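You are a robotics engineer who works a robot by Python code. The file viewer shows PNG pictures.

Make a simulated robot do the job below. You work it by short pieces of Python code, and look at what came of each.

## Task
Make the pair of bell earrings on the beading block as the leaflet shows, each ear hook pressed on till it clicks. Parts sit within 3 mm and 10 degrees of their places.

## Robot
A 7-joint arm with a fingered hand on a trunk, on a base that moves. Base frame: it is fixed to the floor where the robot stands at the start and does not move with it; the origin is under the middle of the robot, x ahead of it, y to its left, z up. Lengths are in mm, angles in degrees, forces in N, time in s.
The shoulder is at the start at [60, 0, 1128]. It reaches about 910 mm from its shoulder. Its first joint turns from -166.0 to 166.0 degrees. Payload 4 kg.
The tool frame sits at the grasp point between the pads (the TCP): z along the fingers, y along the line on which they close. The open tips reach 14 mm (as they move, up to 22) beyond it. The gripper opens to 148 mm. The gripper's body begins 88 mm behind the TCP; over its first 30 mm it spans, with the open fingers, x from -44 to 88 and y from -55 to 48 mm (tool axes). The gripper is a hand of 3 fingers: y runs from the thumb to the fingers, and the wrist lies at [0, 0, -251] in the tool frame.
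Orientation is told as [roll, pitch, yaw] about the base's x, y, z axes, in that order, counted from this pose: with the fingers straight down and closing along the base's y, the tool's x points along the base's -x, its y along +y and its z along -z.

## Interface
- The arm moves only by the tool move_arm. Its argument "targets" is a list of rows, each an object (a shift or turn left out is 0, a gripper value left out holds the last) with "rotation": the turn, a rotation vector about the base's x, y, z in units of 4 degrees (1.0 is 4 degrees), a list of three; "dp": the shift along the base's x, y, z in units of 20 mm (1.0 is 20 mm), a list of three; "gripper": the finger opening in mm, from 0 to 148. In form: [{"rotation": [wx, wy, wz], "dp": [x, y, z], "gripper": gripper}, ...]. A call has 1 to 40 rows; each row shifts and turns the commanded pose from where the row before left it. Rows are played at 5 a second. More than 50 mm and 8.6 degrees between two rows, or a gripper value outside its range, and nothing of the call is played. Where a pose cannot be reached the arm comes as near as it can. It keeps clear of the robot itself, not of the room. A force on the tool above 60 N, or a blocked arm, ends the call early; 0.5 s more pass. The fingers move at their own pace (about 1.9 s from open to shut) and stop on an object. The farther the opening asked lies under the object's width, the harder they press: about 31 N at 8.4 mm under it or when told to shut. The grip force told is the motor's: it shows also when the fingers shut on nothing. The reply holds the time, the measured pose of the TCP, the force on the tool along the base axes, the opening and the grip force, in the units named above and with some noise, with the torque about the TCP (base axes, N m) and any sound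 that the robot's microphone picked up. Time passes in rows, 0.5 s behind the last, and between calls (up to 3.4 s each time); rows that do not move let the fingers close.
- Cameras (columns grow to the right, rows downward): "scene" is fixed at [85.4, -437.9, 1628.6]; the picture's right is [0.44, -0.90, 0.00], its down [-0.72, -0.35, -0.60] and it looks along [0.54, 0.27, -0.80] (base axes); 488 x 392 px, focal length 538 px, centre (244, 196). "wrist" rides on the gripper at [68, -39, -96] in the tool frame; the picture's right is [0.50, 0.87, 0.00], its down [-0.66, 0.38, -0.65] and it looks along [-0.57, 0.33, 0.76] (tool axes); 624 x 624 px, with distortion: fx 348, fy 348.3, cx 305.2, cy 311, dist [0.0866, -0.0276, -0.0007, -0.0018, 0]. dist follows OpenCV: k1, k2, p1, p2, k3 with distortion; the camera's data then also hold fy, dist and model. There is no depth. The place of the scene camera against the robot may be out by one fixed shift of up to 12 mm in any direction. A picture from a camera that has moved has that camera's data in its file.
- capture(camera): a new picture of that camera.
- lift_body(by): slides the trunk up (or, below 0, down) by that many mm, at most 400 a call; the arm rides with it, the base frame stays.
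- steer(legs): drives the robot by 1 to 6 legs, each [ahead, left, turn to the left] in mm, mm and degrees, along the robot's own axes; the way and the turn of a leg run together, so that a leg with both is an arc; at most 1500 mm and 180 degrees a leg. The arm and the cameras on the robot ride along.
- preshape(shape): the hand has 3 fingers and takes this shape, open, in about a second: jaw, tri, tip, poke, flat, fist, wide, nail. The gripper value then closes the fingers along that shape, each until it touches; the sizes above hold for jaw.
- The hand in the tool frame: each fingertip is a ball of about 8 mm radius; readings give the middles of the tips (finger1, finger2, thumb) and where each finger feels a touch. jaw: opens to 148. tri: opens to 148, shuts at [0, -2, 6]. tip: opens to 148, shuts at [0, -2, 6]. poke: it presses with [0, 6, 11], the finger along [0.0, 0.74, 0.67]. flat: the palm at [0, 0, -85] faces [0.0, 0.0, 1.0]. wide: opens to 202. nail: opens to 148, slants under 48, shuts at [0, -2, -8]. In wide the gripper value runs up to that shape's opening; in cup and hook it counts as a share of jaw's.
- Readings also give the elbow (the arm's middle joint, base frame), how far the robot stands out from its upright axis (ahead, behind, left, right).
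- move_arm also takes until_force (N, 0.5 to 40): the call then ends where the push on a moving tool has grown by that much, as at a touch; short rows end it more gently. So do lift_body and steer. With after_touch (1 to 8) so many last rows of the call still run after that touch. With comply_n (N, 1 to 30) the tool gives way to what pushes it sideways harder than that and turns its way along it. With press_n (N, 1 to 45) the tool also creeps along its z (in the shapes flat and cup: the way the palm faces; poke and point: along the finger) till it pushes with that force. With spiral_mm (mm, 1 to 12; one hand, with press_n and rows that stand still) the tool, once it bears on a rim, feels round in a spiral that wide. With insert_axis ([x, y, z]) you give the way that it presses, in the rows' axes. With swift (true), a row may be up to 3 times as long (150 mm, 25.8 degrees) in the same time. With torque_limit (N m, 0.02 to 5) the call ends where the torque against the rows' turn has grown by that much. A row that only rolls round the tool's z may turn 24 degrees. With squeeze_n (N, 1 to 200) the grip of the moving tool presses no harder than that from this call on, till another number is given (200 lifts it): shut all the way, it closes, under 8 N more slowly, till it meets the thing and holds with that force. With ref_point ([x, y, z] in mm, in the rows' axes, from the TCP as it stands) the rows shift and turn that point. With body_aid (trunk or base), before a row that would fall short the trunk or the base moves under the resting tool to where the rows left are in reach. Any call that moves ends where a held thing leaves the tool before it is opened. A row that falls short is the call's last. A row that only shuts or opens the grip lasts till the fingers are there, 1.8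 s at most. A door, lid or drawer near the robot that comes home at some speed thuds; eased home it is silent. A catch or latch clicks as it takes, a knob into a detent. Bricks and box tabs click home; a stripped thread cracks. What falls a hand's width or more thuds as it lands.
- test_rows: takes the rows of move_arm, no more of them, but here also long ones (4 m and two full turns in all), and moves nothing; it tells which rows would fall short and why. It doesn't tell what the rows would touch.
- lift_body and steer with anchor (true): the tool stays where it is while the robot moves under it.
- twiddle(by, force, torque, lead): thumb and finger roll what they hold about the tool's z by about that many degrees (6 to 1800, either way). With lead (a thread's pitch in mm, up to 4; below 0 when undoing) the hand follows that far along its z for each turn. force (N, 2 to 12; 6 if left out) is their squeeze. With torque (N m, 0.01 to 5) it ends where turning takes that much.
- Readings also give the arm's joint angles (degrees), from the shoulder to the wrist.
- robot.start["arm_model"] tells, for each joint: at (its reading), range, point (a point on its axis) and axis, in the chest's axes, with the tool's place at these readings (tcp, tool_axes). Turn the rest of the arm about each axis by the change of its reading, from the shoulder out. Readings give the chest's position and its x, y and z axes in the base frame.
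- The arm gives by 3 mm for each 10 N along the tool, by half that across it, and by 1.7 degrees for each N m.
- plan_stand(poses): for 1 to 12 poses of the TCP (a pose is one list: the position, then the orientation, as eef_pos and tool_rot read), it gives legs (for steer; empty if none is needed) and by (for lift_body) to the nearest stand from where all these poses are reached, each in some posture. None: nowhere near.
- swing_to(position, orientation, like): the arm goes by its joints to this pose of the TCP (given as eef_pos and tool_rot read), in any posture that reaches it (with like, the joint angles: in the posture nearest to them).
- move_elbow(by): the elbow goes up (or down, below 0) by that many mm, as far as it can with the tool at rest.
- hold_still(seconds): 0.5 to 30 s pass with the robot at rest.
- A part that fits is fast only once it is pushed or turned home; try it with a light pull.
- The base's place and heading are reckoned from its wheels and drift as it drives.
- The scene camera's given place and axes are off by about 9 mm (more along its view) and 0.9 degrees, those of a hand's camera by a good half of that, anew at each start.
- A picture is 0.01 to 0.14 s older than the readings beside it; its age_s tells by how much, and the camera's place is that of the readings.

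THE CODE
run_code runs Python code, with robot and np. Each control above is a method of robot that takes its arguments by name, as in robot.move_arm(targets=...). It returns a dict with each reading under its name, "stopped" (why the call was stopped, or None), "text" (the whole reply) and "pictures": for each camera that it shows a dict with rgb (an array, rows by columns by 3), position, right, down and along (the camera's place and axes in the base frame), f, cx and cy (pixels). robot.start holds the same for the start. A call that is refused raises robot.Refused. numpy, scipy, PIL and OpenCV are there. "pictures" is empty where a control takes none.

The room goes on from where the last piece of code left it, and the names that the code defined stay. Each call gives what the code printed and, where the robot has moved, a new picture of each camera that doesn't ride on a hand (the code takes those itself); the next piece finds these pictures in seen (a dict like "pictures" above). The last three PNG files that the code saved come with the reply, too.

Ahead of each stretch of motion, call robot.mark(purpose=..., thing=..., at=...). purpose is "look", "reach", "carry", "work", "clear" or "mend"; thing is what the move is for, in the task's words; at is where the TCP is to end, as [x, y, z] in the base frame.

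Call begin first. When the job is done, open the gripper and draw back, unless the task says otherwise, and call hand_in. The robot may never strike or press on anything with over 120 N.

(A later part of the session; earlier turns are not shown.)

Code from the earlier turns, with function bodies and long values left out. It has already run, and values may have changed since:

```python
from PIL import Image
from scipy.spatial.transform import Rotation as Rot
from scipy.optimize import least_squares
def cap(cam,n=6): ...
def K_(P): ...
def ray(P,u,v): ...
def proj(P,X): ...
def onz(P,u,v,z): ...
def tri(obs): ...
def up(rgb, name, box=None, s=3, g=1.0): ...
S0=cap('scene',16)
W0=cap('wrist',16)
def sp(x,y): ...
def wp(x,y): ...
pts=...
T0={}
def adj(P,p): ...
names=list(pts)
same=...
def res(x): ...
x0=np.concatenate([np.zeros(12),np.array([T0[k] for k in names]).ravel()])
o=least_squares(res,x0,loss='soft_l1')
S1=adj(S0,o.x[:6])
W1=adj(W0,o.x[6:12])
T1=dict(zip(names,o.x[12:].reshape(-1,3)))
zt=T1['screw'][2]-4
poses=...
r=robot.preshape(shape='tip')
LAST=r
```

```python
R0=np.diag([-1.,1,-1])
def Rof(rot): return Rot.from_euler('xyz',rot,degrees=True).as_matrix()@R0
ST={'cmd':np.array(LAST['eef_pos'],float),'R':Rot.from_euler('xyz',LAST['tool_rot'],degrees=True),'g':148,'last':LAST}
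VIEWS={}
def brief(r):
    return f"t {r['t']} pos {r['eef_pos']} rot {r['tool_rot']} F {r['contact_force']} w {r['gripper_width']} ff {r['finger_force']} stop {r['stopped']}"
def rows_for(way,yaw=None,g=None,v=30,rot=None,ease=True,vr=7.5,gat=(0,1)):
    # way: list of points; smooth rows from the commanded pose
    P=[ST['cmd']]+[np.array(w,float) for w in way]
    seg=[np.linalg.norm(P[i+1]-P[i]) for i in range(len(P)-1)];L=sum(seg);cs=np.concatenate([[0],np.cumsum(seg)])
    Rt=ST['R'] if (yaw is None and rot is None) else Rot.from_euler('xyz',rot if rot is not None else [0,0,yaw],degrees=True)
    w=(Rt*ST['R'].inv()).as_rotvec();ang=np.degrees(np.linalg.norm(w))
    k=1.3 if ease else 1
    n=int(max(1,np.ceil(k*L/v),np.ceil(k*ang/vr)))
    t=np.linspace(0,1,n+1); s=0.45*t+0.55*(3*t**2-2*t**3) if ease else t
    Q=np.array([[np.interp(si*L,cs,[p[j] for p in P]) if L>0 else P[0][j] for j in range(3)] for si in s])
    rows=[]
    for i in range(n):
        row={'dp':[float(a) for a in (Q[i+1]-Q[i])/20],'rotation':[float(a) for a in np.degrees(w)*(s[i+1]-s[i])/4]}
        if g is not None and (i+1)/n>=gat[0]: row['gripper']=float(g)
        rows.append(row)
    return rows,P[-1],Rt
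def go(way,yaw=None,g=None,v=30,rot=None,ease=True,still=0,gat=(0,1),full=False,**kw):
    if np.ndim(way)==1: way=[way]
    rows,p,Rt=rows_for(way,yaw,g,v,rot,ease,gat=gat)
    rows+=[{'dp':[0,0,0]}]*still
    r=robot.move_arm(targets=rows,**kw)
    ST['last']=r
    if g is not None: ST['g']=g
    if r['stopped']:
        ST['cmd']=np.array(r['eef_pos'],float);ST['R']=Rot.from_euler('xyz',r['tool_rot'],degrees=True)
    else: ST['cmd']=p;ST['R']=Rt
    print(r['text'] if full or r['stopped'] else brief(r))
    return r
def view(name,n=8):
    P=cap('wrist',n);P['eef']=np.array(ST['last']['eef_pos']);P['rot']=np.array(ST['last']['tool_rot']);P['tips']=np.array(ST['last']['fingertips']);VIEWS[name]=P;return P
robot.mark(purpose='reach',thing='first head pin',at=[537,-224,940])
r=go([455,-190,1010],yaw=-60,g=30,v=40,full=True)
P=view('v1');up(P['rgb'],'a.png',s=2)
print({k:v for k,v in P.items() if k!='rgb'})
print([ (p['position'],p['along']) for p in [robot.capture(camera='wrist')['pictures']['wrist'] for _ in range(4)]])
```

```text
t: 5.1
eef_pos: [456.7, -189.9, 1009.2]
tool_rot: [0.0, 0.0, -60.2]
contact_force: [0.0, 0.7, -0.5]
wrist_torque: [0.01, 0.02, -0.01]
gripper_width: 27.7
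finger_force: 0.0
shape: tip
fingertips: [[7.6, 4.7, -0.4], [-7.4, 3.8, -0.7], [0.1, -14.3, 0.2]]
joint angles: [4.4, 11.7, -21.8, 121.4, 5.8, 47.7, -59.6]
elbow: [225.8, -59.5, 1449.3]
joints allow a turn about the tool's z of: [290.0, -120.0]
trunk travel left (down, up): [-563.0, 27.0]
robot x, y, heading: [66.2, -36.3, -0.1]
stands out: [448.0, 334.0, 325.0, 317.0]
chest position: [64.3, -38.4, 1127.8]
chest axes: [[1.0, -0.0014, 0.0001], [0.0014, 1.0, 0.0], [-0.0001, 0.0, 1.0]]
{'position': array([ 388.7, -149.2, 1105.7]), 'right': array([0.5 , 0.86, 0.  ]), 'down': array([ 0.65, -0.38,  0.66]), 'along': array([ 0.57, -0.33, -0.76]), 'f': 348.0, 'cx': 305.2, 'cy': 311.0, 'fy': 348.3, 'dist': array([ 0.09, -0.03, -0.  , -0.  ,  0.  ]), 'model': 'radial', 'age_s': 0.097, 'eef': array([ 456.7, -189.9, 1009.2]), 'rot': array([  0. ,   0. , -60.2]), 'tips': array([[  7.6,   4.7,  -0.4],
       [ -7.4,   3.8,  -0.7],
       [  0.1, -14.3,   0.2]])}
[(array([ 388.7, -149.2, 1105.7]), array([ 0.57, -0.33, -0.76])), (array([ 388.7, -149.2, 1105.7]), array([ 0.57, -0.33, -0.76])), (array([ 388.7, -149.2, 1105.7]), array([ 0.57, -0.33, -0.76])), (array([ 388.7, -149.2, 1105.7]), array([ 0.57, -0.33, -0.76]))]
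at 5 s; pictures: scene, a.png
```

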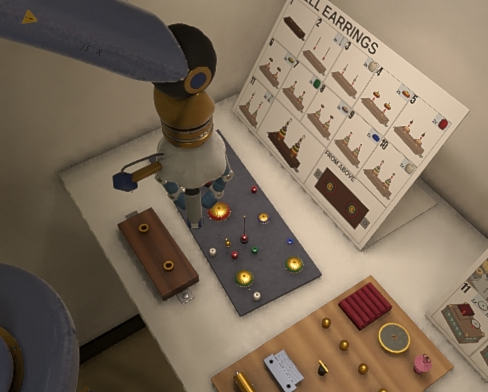

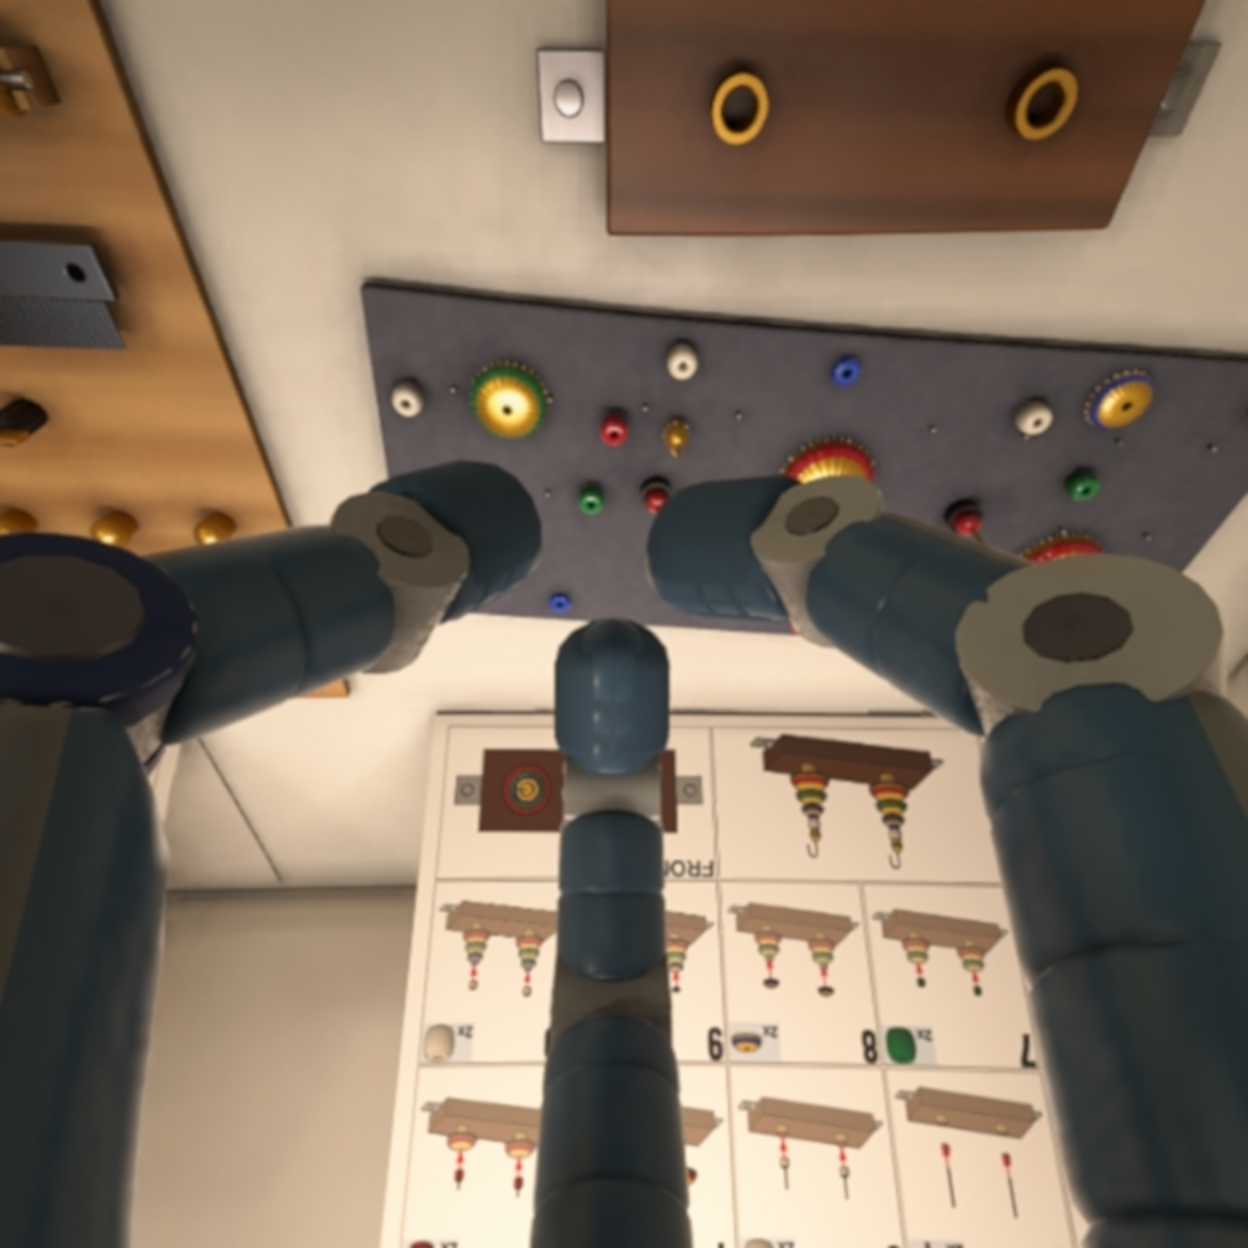

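```python
print(robot.test_rows(targets=[{'dp':[0,0,0]}])['text'])
def t2b(P,x): return P['eef']+Rof(P['rot'])@np.array(x,float)
P=VIEWS['v1']
from PIL import ImageDraw
def overlay(P,X,name,box=None,s=2,g=1.0,rad=None,labels=None):
    im=up(P['rgb'],name,box,s,g);d=ImageDraw.Draw(im);b=box or (0,0)
    for i,x in enumerate(X):
        u,v=proj(P,x)[0];u=(u+.5-b[0])*s;v=(v+.5-b[1])*s
        d.line([u-5,v,u+5,v],fill=(0,255,255));d.line([u,v-5,u,v+5],fill=(0,255,255))
        if rad:
            rr=rad*348/np.dot(np.array(x)-P['position'],P['along'])*s;d.ellipse([u-rr,v-rr,u+rr,v+rr],outline=(0,255,0))
        if labels: d.text((u+6,v+3),labels[i],fill=(255,255,0))
    im.save(name)
overlay(P,[t2b(P,t) for t in P['tips']],'a.png',(180,150,460,430),4,0.7,rad=8)
up(P['rgb'][::-1,::-1],'b.png',(624-545,0,624-190,624-350),4)
up(P['rgb'][::-1,::-1],'c.png',(624-600,624-300,624-270,624-160),5,0.8)
```

```text
every row is in reach
fingertips at the last pose, as now bent (base frame): [[457.0, -181.0, 1010.0], [464.0, -194.0, 1010.0], [444.0, -197.0, 1009.0]]
at 5 s; pictures: scene, a.png, b.png, c.png
```

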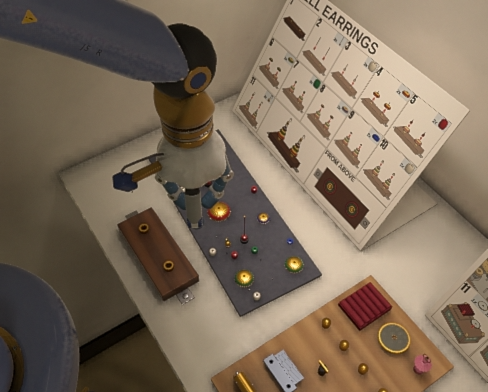

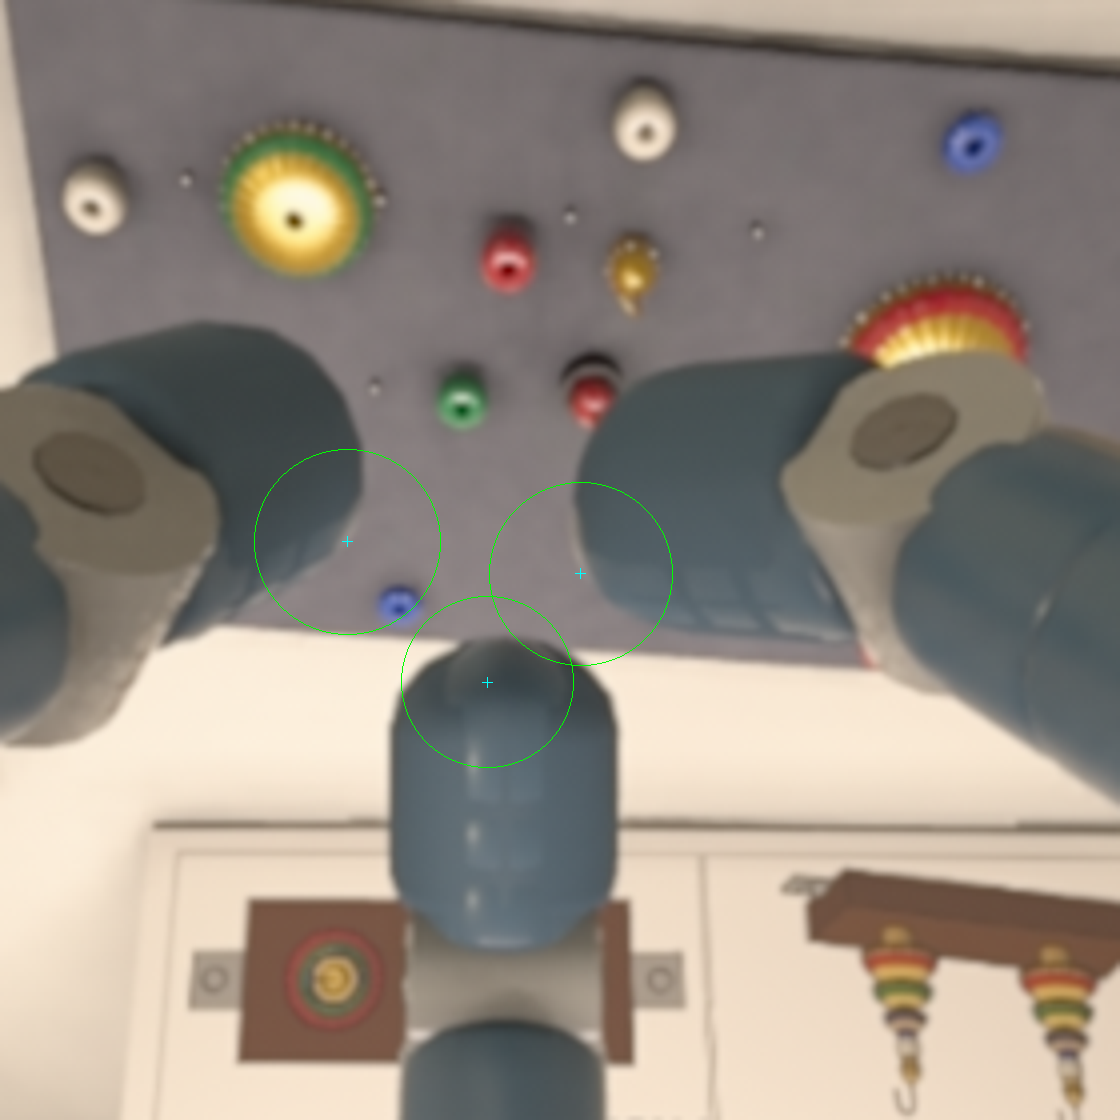

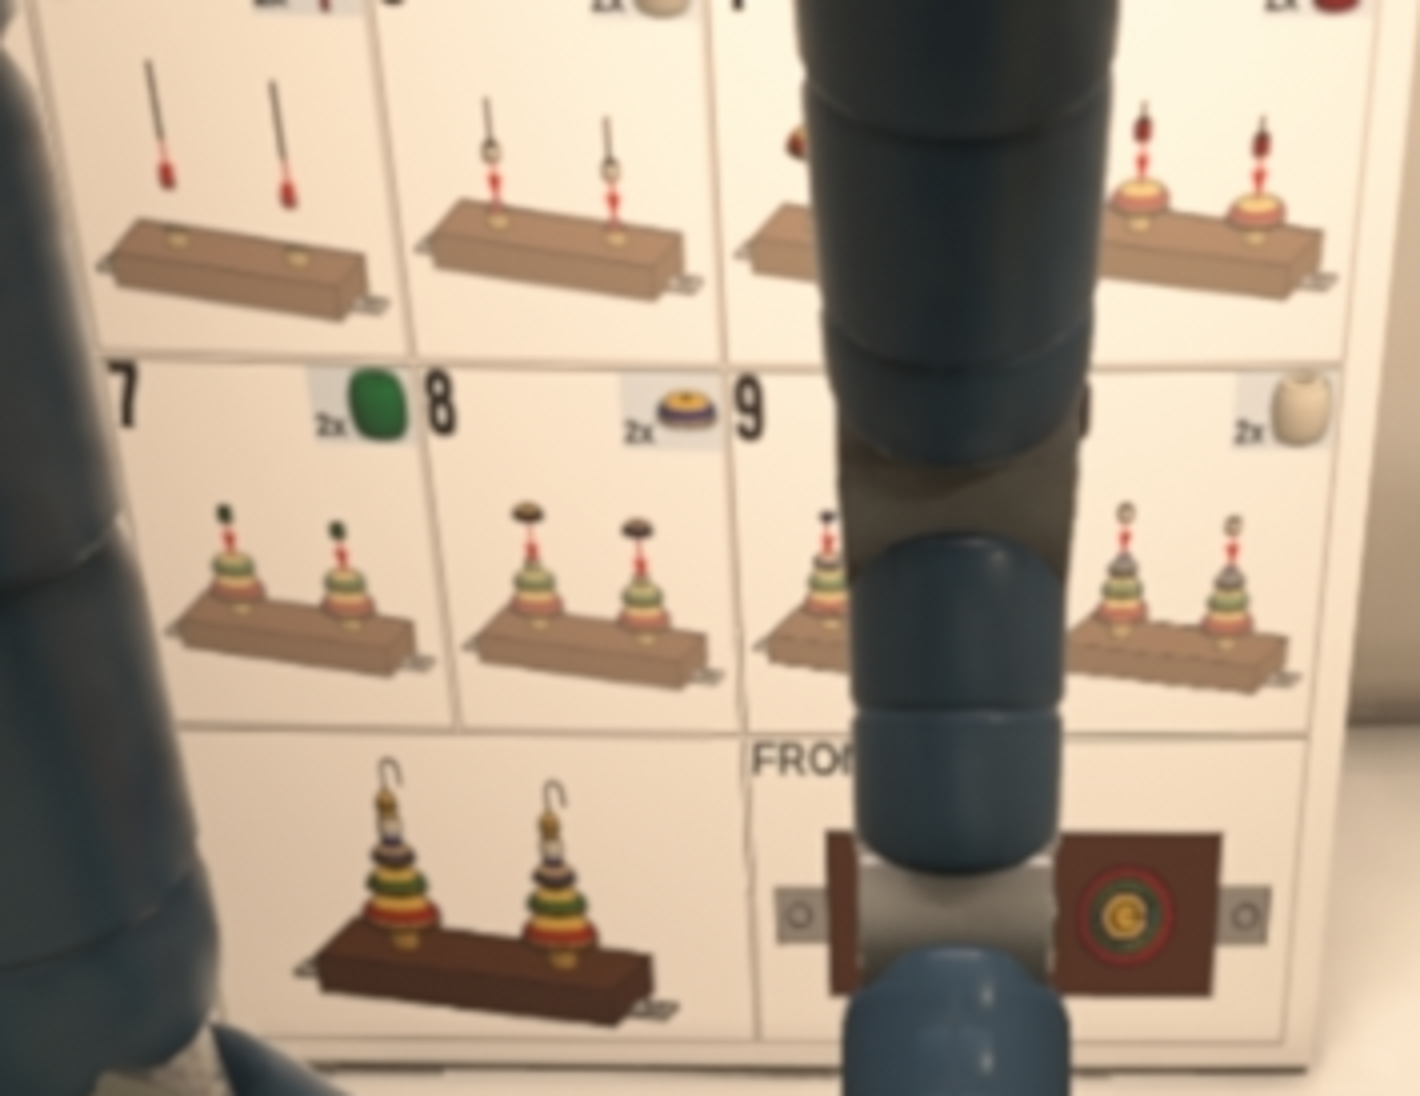

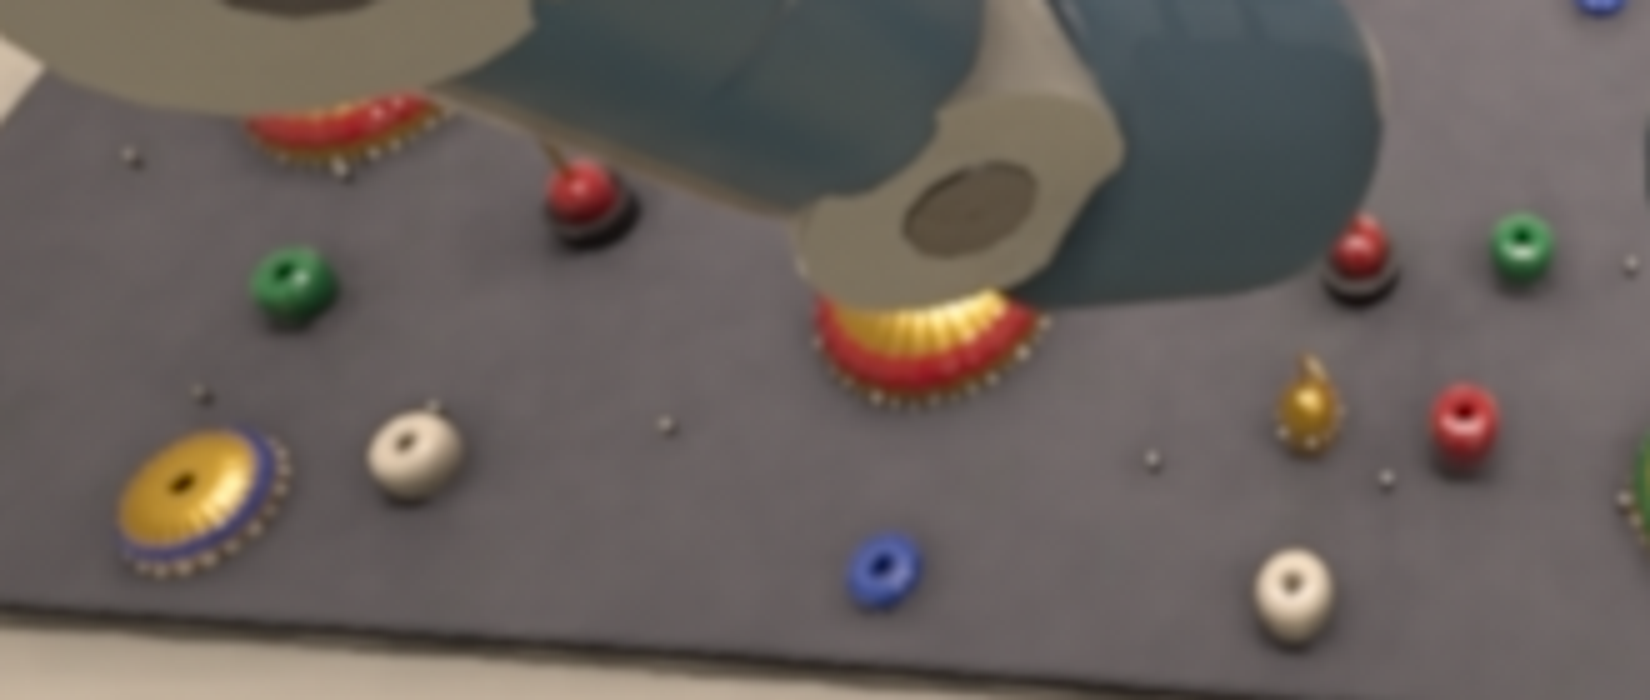

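```python
W0['eef']=np.array([200.3,-261.5,1138.7]);W0['rot']=np.zeros(3);W0['tips']=np.array(robot.start['fingertips'])
overlay(W0,[t2b(W0,t) for t in W0['tips']],'a.png',None,2,0.7,rad=8)
P2=view('tmp');overlay(P2,[t2b(P2,t) for t in P2['tips']],'b.png',None,2,0.7,rad=8)
S=cap('scene');up(S['rgb'],'c.png',(130,120,270,260),8,0.7)
print(robot.capture(camera='wrist').keys())
```

```text
dict_keys(['stopped', 'text', 'taken', 'pictures'])
at 5 s; pictures: a.png, b.png, c.png
```

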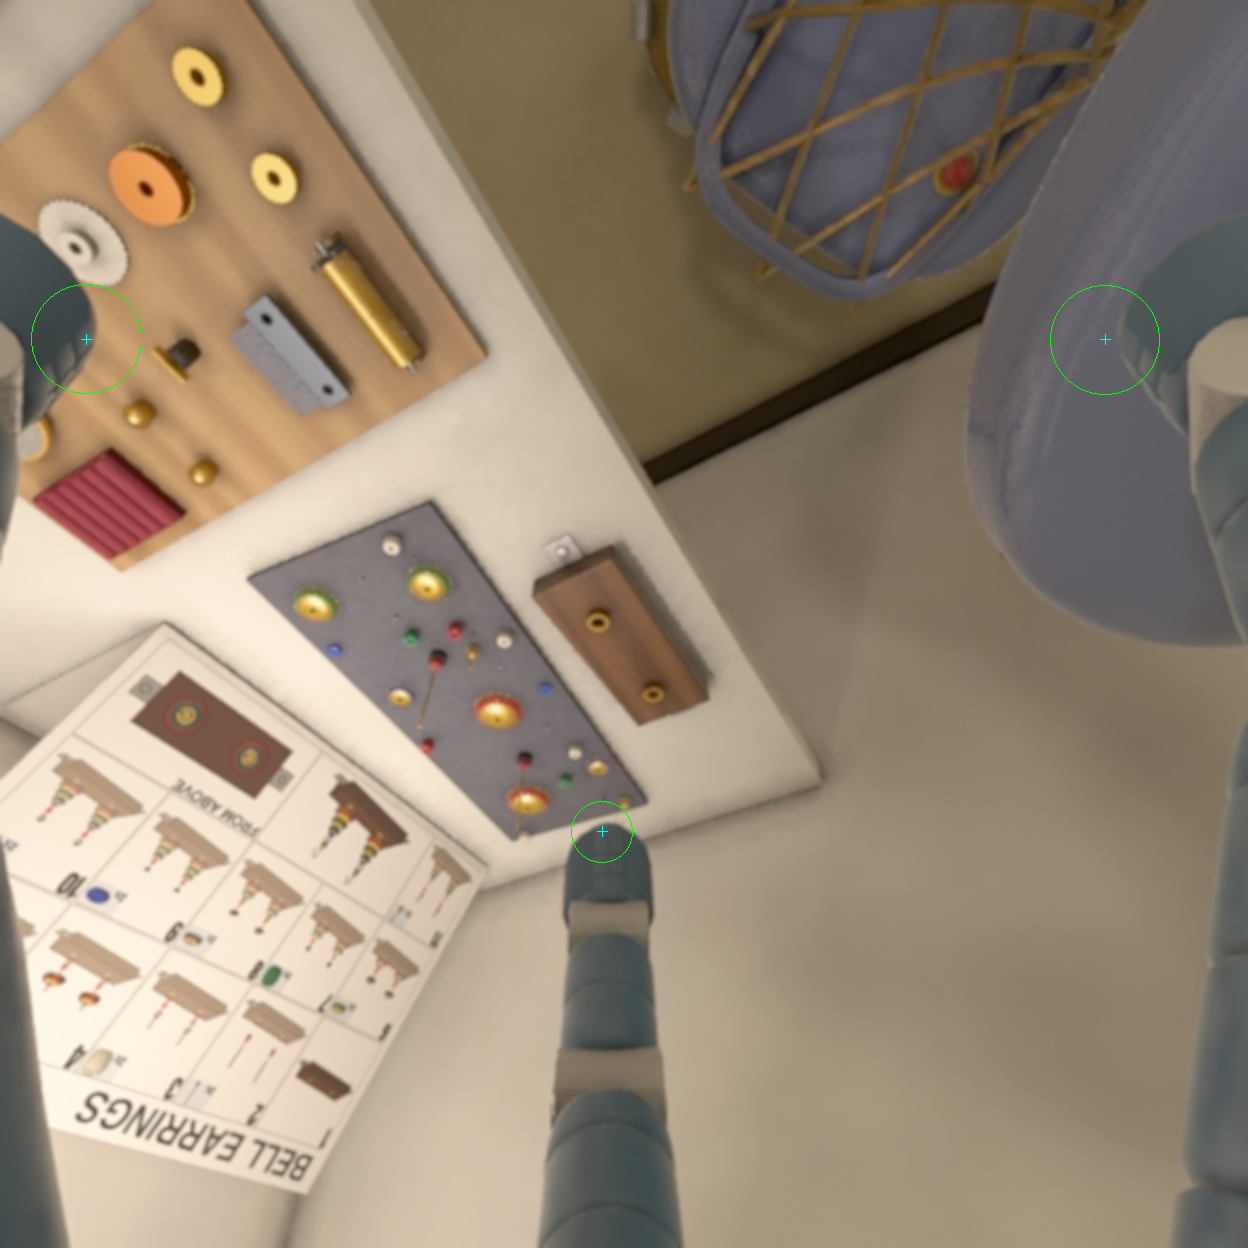

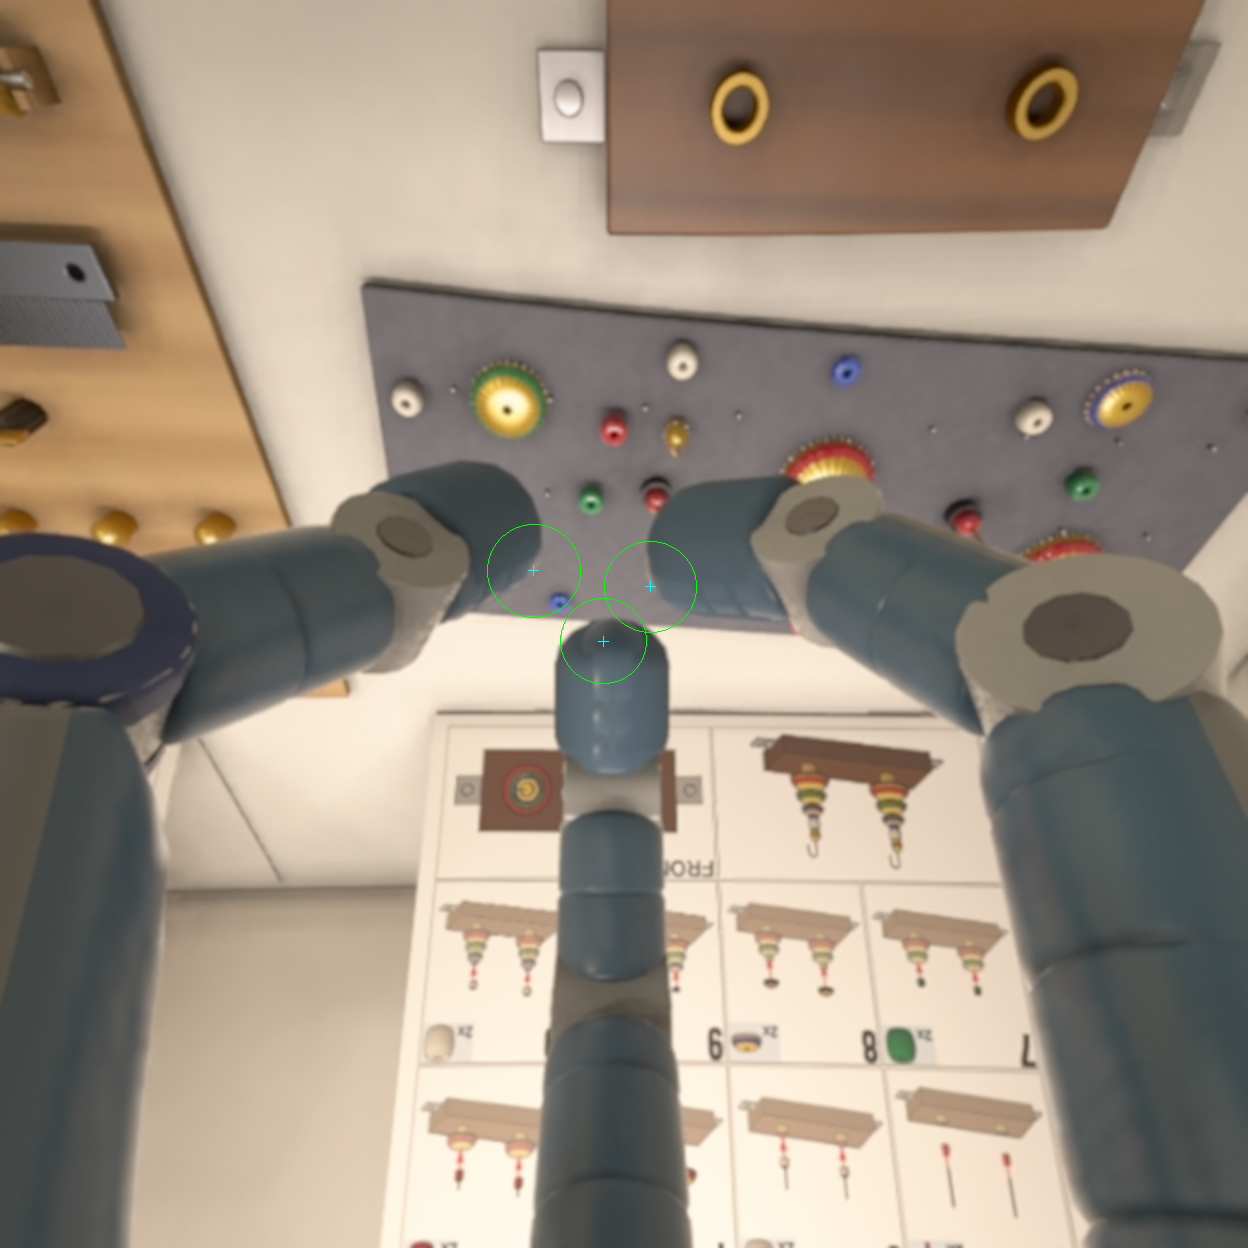

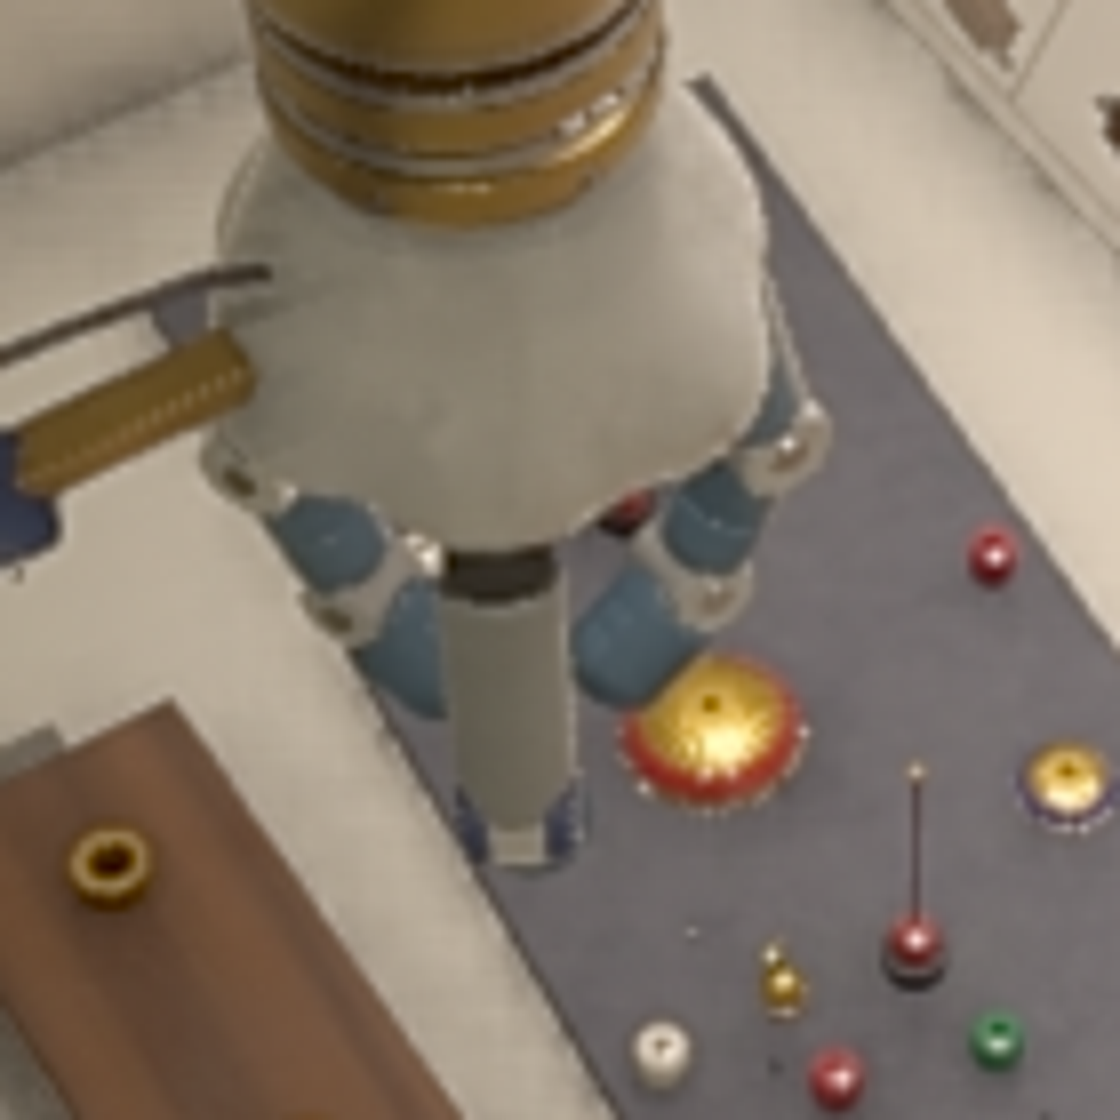

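```python
r=go([536,-224,940],g=40,v=30,still=1,full=True)
P=view('v2');overlay(P,[t2b(P,t) for t in P['tips']],'a.png',None,2,0.8,rad=8)
up(P['rgb'],'b.png',(180,90,460,370),4,0.7)
S=cap('scene');up(S['rgb'],'c.png',(170,130,320,280),8,0.7);VIEWS['s2']=S
```

```text
t: 6.6
eef_pos: [537.1, -223.9, 940.5]
tool_rot: [0.0, 0.0, -60.2]
contact_force: [0.5, 0.1, -0.7]
wrist_torque: [0.02, 0.01, 0.01]
gripper_width: 41.3
finger_force: 0.0
shape: tip
fingertips: [[24.5, 14.3, 5.9], [-24.8, 14.5, 5.8], [-0.1, -28.3, 6.5]]
joint angles: [10.1, 31.7, -17.8, 105.9, 13.3, 44.4, -64.9]
elbow: [326.0, -85.5, 1397.8]
joints allow a turn about the tool's z of: [280.0, -170.0]
trunk travel left (down, up): [-563.0, 27.0]
robot x, y, heading: [66.2, -36.3, -0.1]
stands out: [536.0, 334.0, 325.0, 317.0]
chest position: [64.4, -38.3, 1127.8]
chest axes: [[1.0, -0.0014, 0.0], [0.0014, 1.0, -0.0001], [0.0, 0.0001, 1.0]]
at 7 s; pictures: scene, a.png, b.png, c.png
```

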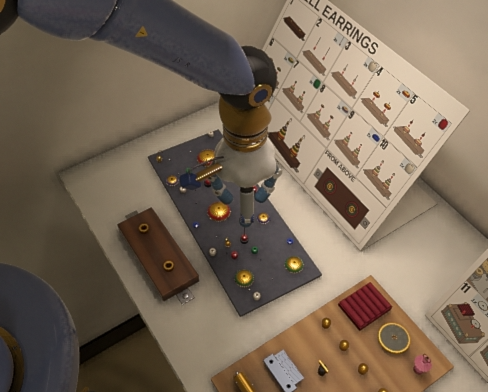

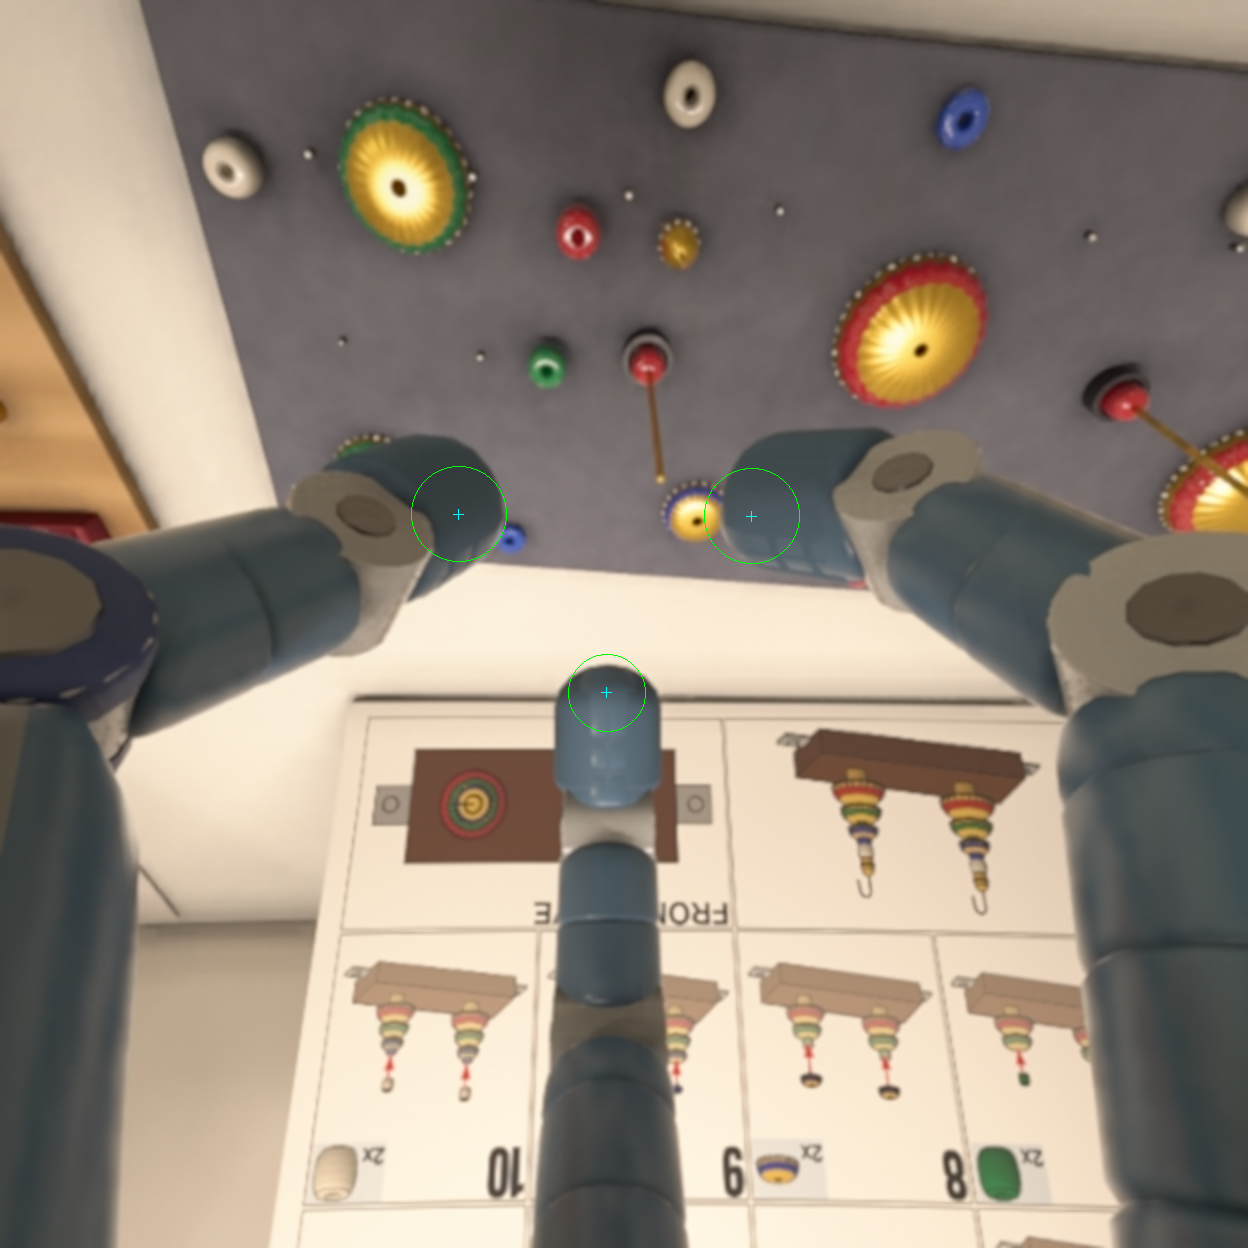

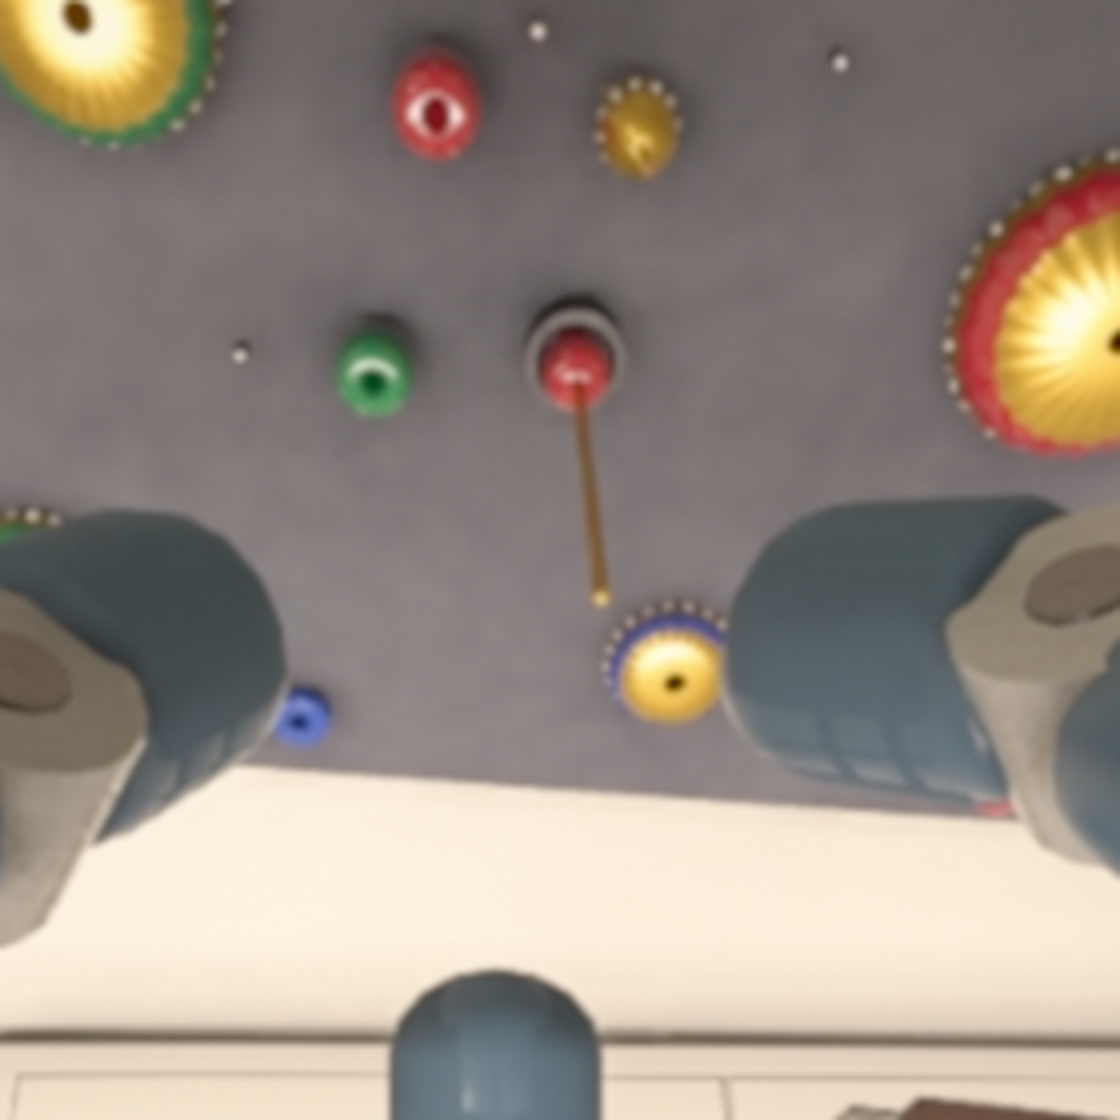

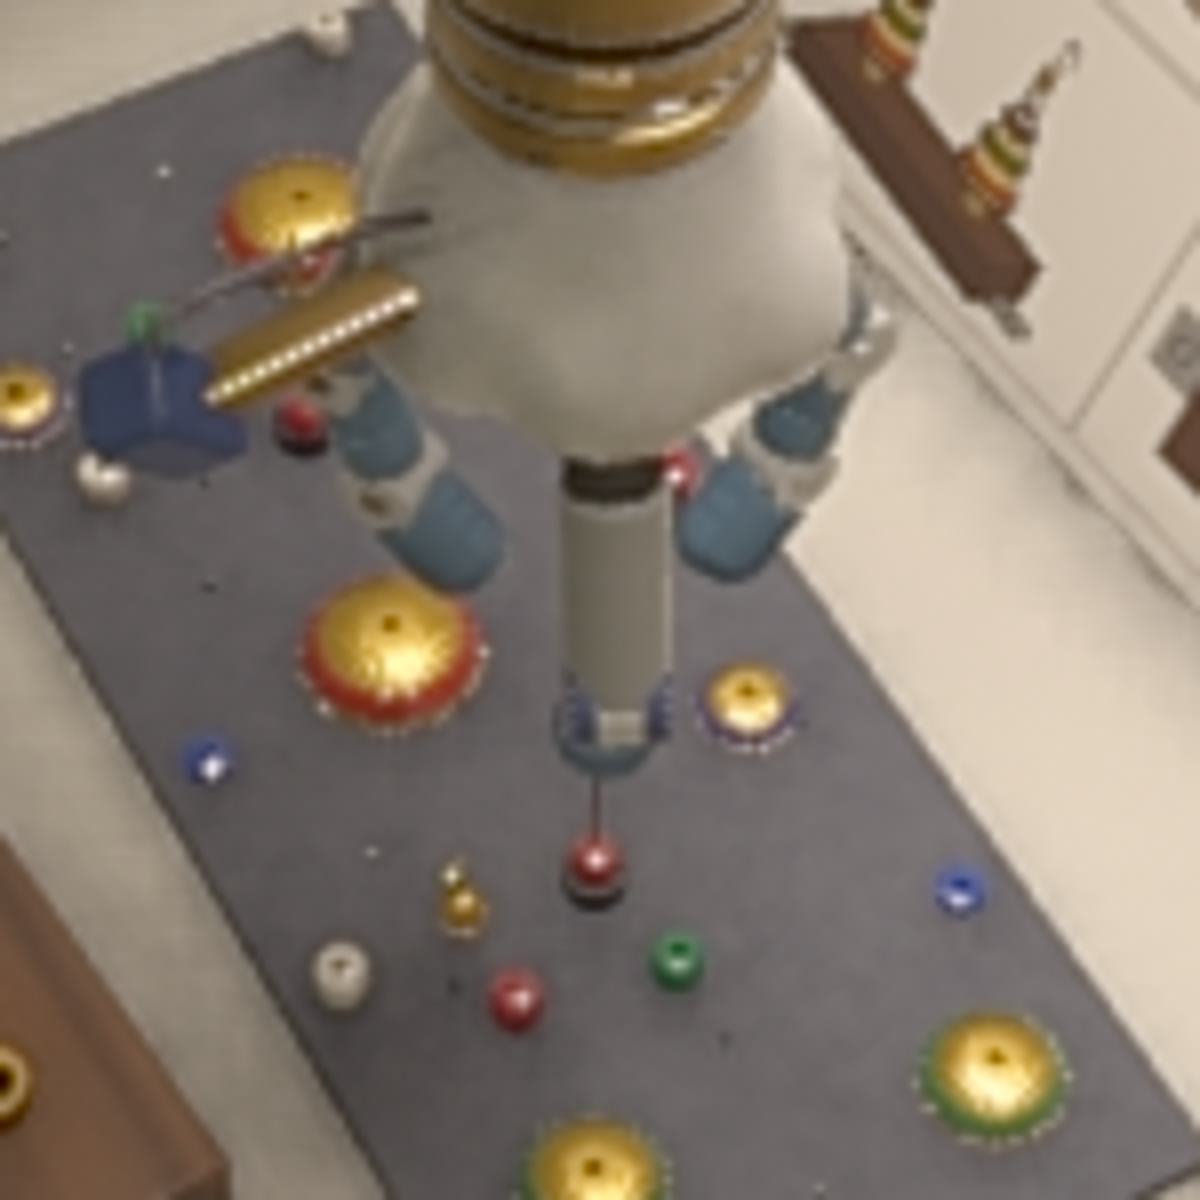

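```python
from scipy import ndimage as ndi
def refine(P,uv,sig=1.5,dark=True,R=3):
    g=P['rgb'].mean(2); u,v=int(round(uv[0])),int(round(uv[1]))
    m=14; g=np.pad(g,m,mode='edge')[v:v+2*m+1,u:u+2*m+1]
    z=ndi.zoom(g,8,order=3,grid_mode=True,mode='nearest'); L=ndi.gaussian_laplace(z,sig*8)*(1 if dark else -1)
    yy,xx=np.mgrid[:z.shape[0],:z.shape[1]];X=(xx+.5)/8-.5+u-m;Y=(yy+.5)/8-.5+v-m
    L[(X-uv[0])**2+(Y-uv[1])**2>R*R]=-1e9
    i=np.unravel_index(np.argmax(L),L.shape);return (float(X[i]),float(Y[i]))
h=lambda x,y:(x/2-.5,y/2-.5)
OBS={'S0':{k:sp(*v[0]) for k,v in pts.items()},'W0':{k:wp(*v[1]) for k,v in pts.items()}}
for v in ('S0','W0'):
    for k in ('red1','red2','green1','green2','blue1','blue2'): OBS[v][k+'c']=OBS[v].pop(k)
VIEWS['S0']=S0;VIEWS['W0']=W0
OBS['v1']={'sockR':h(741,108),'sockL':h(1046,104),'screw':h(568,97),'blkFR':h(609,234),'blkFL':h(1110,227),'matNR':h(363,287),'pin2ball':h(966,521)}
for k,uv in {'pearl1':(406,404),'gbell1':(507,410),'pearl2':(683,366),'red1':(614,434),'green1':(591,504),'blue2':(847,373),'pearl3':(1036,421),'bbell2':(1127,406),'green2':(1084,489),'blue1':(560,604)}.items(): OBS['v1'][k]=refine(VIEWS['v1'],h(*uv),1.8)
OBS['v2']={'pin1ball':h(648,364),'pin2ball':h(1124,400)}
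for k,uv in {'pearl1':(226,172),'gbell1':(399,188),'pearl2':(691,96),'red1':(578,237),'green1':(546,371),'blue2':(965,120),'rbell1':(921,350),'bbell1':(697,521),'blue1':(509,541)}.items(): OBS['v2'][k]=refine(VIEWS['v2'],h(*uv),2.2)
OBS['v2']['pin1top']=refine(VIEWS['v2'],h(660,479),1.5,False)
seeds={'sa':((453,390),(309,154)),'sb':((645,408),(629,196)),'sc':((739,415),(780,211)),'sd':((547,494),(480,357)),'se':((933,430),(1091,237))}
for k,(a,b) in seeds.items():
    OBS['v1'][k]=refine(VIEWS['v1'],h(*a),1.0,False);OBS['v2'][k]=refine(VIEWS['v2'],h(*b),1.3,False)
CAMt=np.array([68,-39,-96.])
CAL={'he':np.zeros(6)}
def wcam(P,he,d=None):
    # hand-eye correction he (tool axes)
    Rt=Rof(P['rot']);Q=dict(P)
    Q['position']=P['position']+Rt@he[:3]
    R=Rot.from_rotvec(np.radians(Rt@he[3:6])).as_matrix()
    for k in('right','down','along'):Q[k]=R@P[k]
    if d is not None: Q=adj(Q,d)
    return Q
SAME=[s for s in same if s[0][:3] not in('red','gre','blu')]+[('red1c','red2c'),('green1c','green2c'),('blue1c','blue2c'),('blue1','blue2'),('green1','green2'),('sa','sb'),('sa','sc'),('sa','sd'),('sa','se'),('pin1top','pin2top')]
def BA(verbose=True,extra=None):
    vs=list(OBS);nm=sorted({k for v in vs for k in OBS[v] if sum(k in OBS[w] for w in vs)>1})
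    X0=np.array([tri([(VIEWS[v],OBS[v][k]) for v in vs if k in OBS[v]])[0] for k in nm])
    ix={k:i for i,k in enumerate(nm)}
    def cams(x):
        C={}
        for j,v in enumerate(vs):
            d=x[6+6*j:12+6*j];C[v]=adj(VIEWS[v],d) if v=='S0' else wcam(VIEWS[v],x[:6],d)
        return C
    n0=6+6*len(vs)
    def res(x):
        X=x[n0:].reshape(-1,3);C=cams(x);r=[x[:3]/3.5,x[3:6]/0.35]
        for j,v in enumerate(vs):
            ks=[k for k in OBS[v] if k in ix];d=x[6+6*j:12+6*j]
            r.append(((proj(C[v],X[[ix[k] for k in ks]])-np.array([OBS[v][k] for k in ks]))/0.4).ravel())
            sg={'S0':[8,8,8,.6,.6,.6],'W0':[3,3,.4,.06,.06,.3]}.get(v,[.3,.3,.3,.06,.06,.06])
            r.append(d/np.array(sg))
        r.append([(X[ix[a],2]-X[ix[b],2])/0.2 for a,b in SAME if a in ix and b in ix])
        if extra: r.append(extra(x[:6],dict(zip(nm,X))))
        return np.concatenate(r)
    o=least_squares(res,np.concatenate([np.zeros(n0),X0.ravel()]),loss='soft_l1',x_scale='jac')
    C=cams(o.x);T=dict(zip(nm,o.x[n0:].reshape(-1,3)))
    cov=np.linalg.pinv(o.jac.T@o.jac)
    if verbose:
        print('cost',o.cost,'he',o.x[:6],'sd',np.sqrt(np.diag(cov)[:6]))
        for j,v in enumerate(vs):
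            e={k:np.linalg.norm(proj(C[v],T[k])[0]-OBS[v][k]) for k in OBS[v] if k in T}
            print(v,o.x[6+6*j:12+6*j],'rms %.2f'%np.sqrt(np.mean(np.square(list(e.values())))),{k:round(float(a),1) for k,a in e.items() if a>1})
    CAL['he']=o.x[:6].copy();CAL['C']=C;CAL['T']=T
    return T
T=BA()
for k in T:print(k,T[k])
```

```text
cost 22.154836962209174 he [-2.21  1.89  1.01 -0.41 -0.08 -0.37] sd [2.93 2.74 3.56 0.2  0.13 0.29]
S0 [-3.94 -1.81  6.54 -0.22 -0.25 -0.07] rms 0.29 {}
W0 [ 0.1   1.71  0.05  0.02 -0.   -0.1 ] rms 0.34 {}
v1 [-0.03  0.07 -0.32  0.01  0.02  0.01] rms 0.21 {}
v2 [ 0.03 -0.08  0.23 -0.01 -0.01 -0.  ] rms 0.11 {}
bbell1 [ 606.18 -224.89  826.13]
bbell2 [607.69 -30.02 826.14]
blkFL [531.18 -31.82 829.36]
blkFR [ 445.25 -179.47  829.38]
blkNL [471.25   1.32 829.37]
blkNR [ 385.73 -145.04  829.36]
blue1 [ 582.84 -289.48  821.07]
blue1c [ 581.41 -288.8   821.4 ]
blue2 [ 538.85 -121.85  821.07]
blue2c [ 537.29 -122.33  821.4 ]
gbell1 [ 479.84 -248.36  827.21]
gbell2 [ 542.14 -313.89  827.21]
green1 [ 534.83 -240.95  829.52]
green1c [ 535.98 -241.19  823.76]
green2c [641.3  -47.68 823.75]
hook1 [ 525.02 -193.62  826.48]
hook2 [640.84  18.84 826.49]
matFL [774.48 -42.46 814.07]
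matFR [ 547.99 -362.98  814.06]
matNL [643.77  48.66 814.07]
matNR [ 417.62 -271.85  814.07]
pearl1 [ 457.67 -282.7   827.41]
pearl2 [ 499.47 -177.28  827.47]
pearl3 [596.04 -61.52 827.42]
pearl4 [746.17 -40.07 827.4 ]
pin1ball [ 548.83 -214.33  826.65]
pin1top [ 548.51 -214.4   894.15]
pin2ball [631.87 -96.05 826.63]
pin2top [630.89 -96.76 894.16]
rbell1 [ 583.04 -145.21  831.52]
rbell2 [689.4  -64.24 831.52]
red1 [ 509.94 -214.55  830.99]
red1c [ 510.68 -214.39  825.31]
red2c [ 655.8  -182.42  825.31]
sa [ 464.06 -265.35  820.51]
sb [ 510.51 -199.54  820.52]
sc [ 533.7  -166.6   820.51]
screw [ 408.43 -173.75  813.64]
sd [ 524.36 -258.57  820.51]
se [582.49 -97.32 820.5 ]
sockL [480.41 -50.19 840.53]
sockR [ 434.82 -128.1   840.53]
at 7 s; pictures: none, as the robot has not moved
```

```python
def montage(items,name,cols=3,size=420,g=0.7):
    ims=[]
    for P,c,hw in items:
        if len(c)==3: c=proj(P,c)[0]
        u,v=int(round(c[0])),int(round(c[1]))
        a=np.clip(255*(P['rgb']/255)**g,0,255).astype(np.uint8)
        im=Image.fromarray(a).crop((u-hw,v-hw,u+hw,v+hw)).resize((size,size),Image.BICUBIC)
        ImageDraw.Draw(im).text((3,3),f'{u-hw},{v-hw} x{size/2/hw:.1f}',fill=(0,255,255));ims.append(im)
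    R=(len(ims)+cols-1)//cols;M=Image.new('RGB',(cols*size,R*size))
    for i,im in enumerate(ims):M.paste(im,((i%cols)*size,(i//cols)*size))
    M.save(name)
C=CAL['C']
montage([(C['v1'],T['sockR'],30),(C['v1'],T['sockL'],30),(C['S0'],T['sockR'],15),(C['W0'],T['sockR'],15),(C['v2'],T['pin2ball'],30),(C['v1'],T['pin2ball'],21),(C['S0'],T['pin1ball'],15),(C['W0'],T['pin1ball'],15),(C['v1'],T['matNR'],21)],'a.png')
montage([(C['v2'],T['pearl1'],30),(C['v2'],T['pearl2'],30),(C['v2'],T['blue2'],30),(C['v2'],T['hook1'],21),(C['v1'],T['hook1'],15),(C['v2'],T['gbell1'],42),(C['v2'],T['rbell1'],60),(C['v1'],T['bbell2'],30),(C['S0'],T['hook2'],15)],'b.png')
up(VIEWS['v2']['rgb'][::-1,::-1],'c.png',(624-540,624-470,624-180,624-350),4.5)
```

```text
at 7 s; pictures: a.png, b.png, c.png
```

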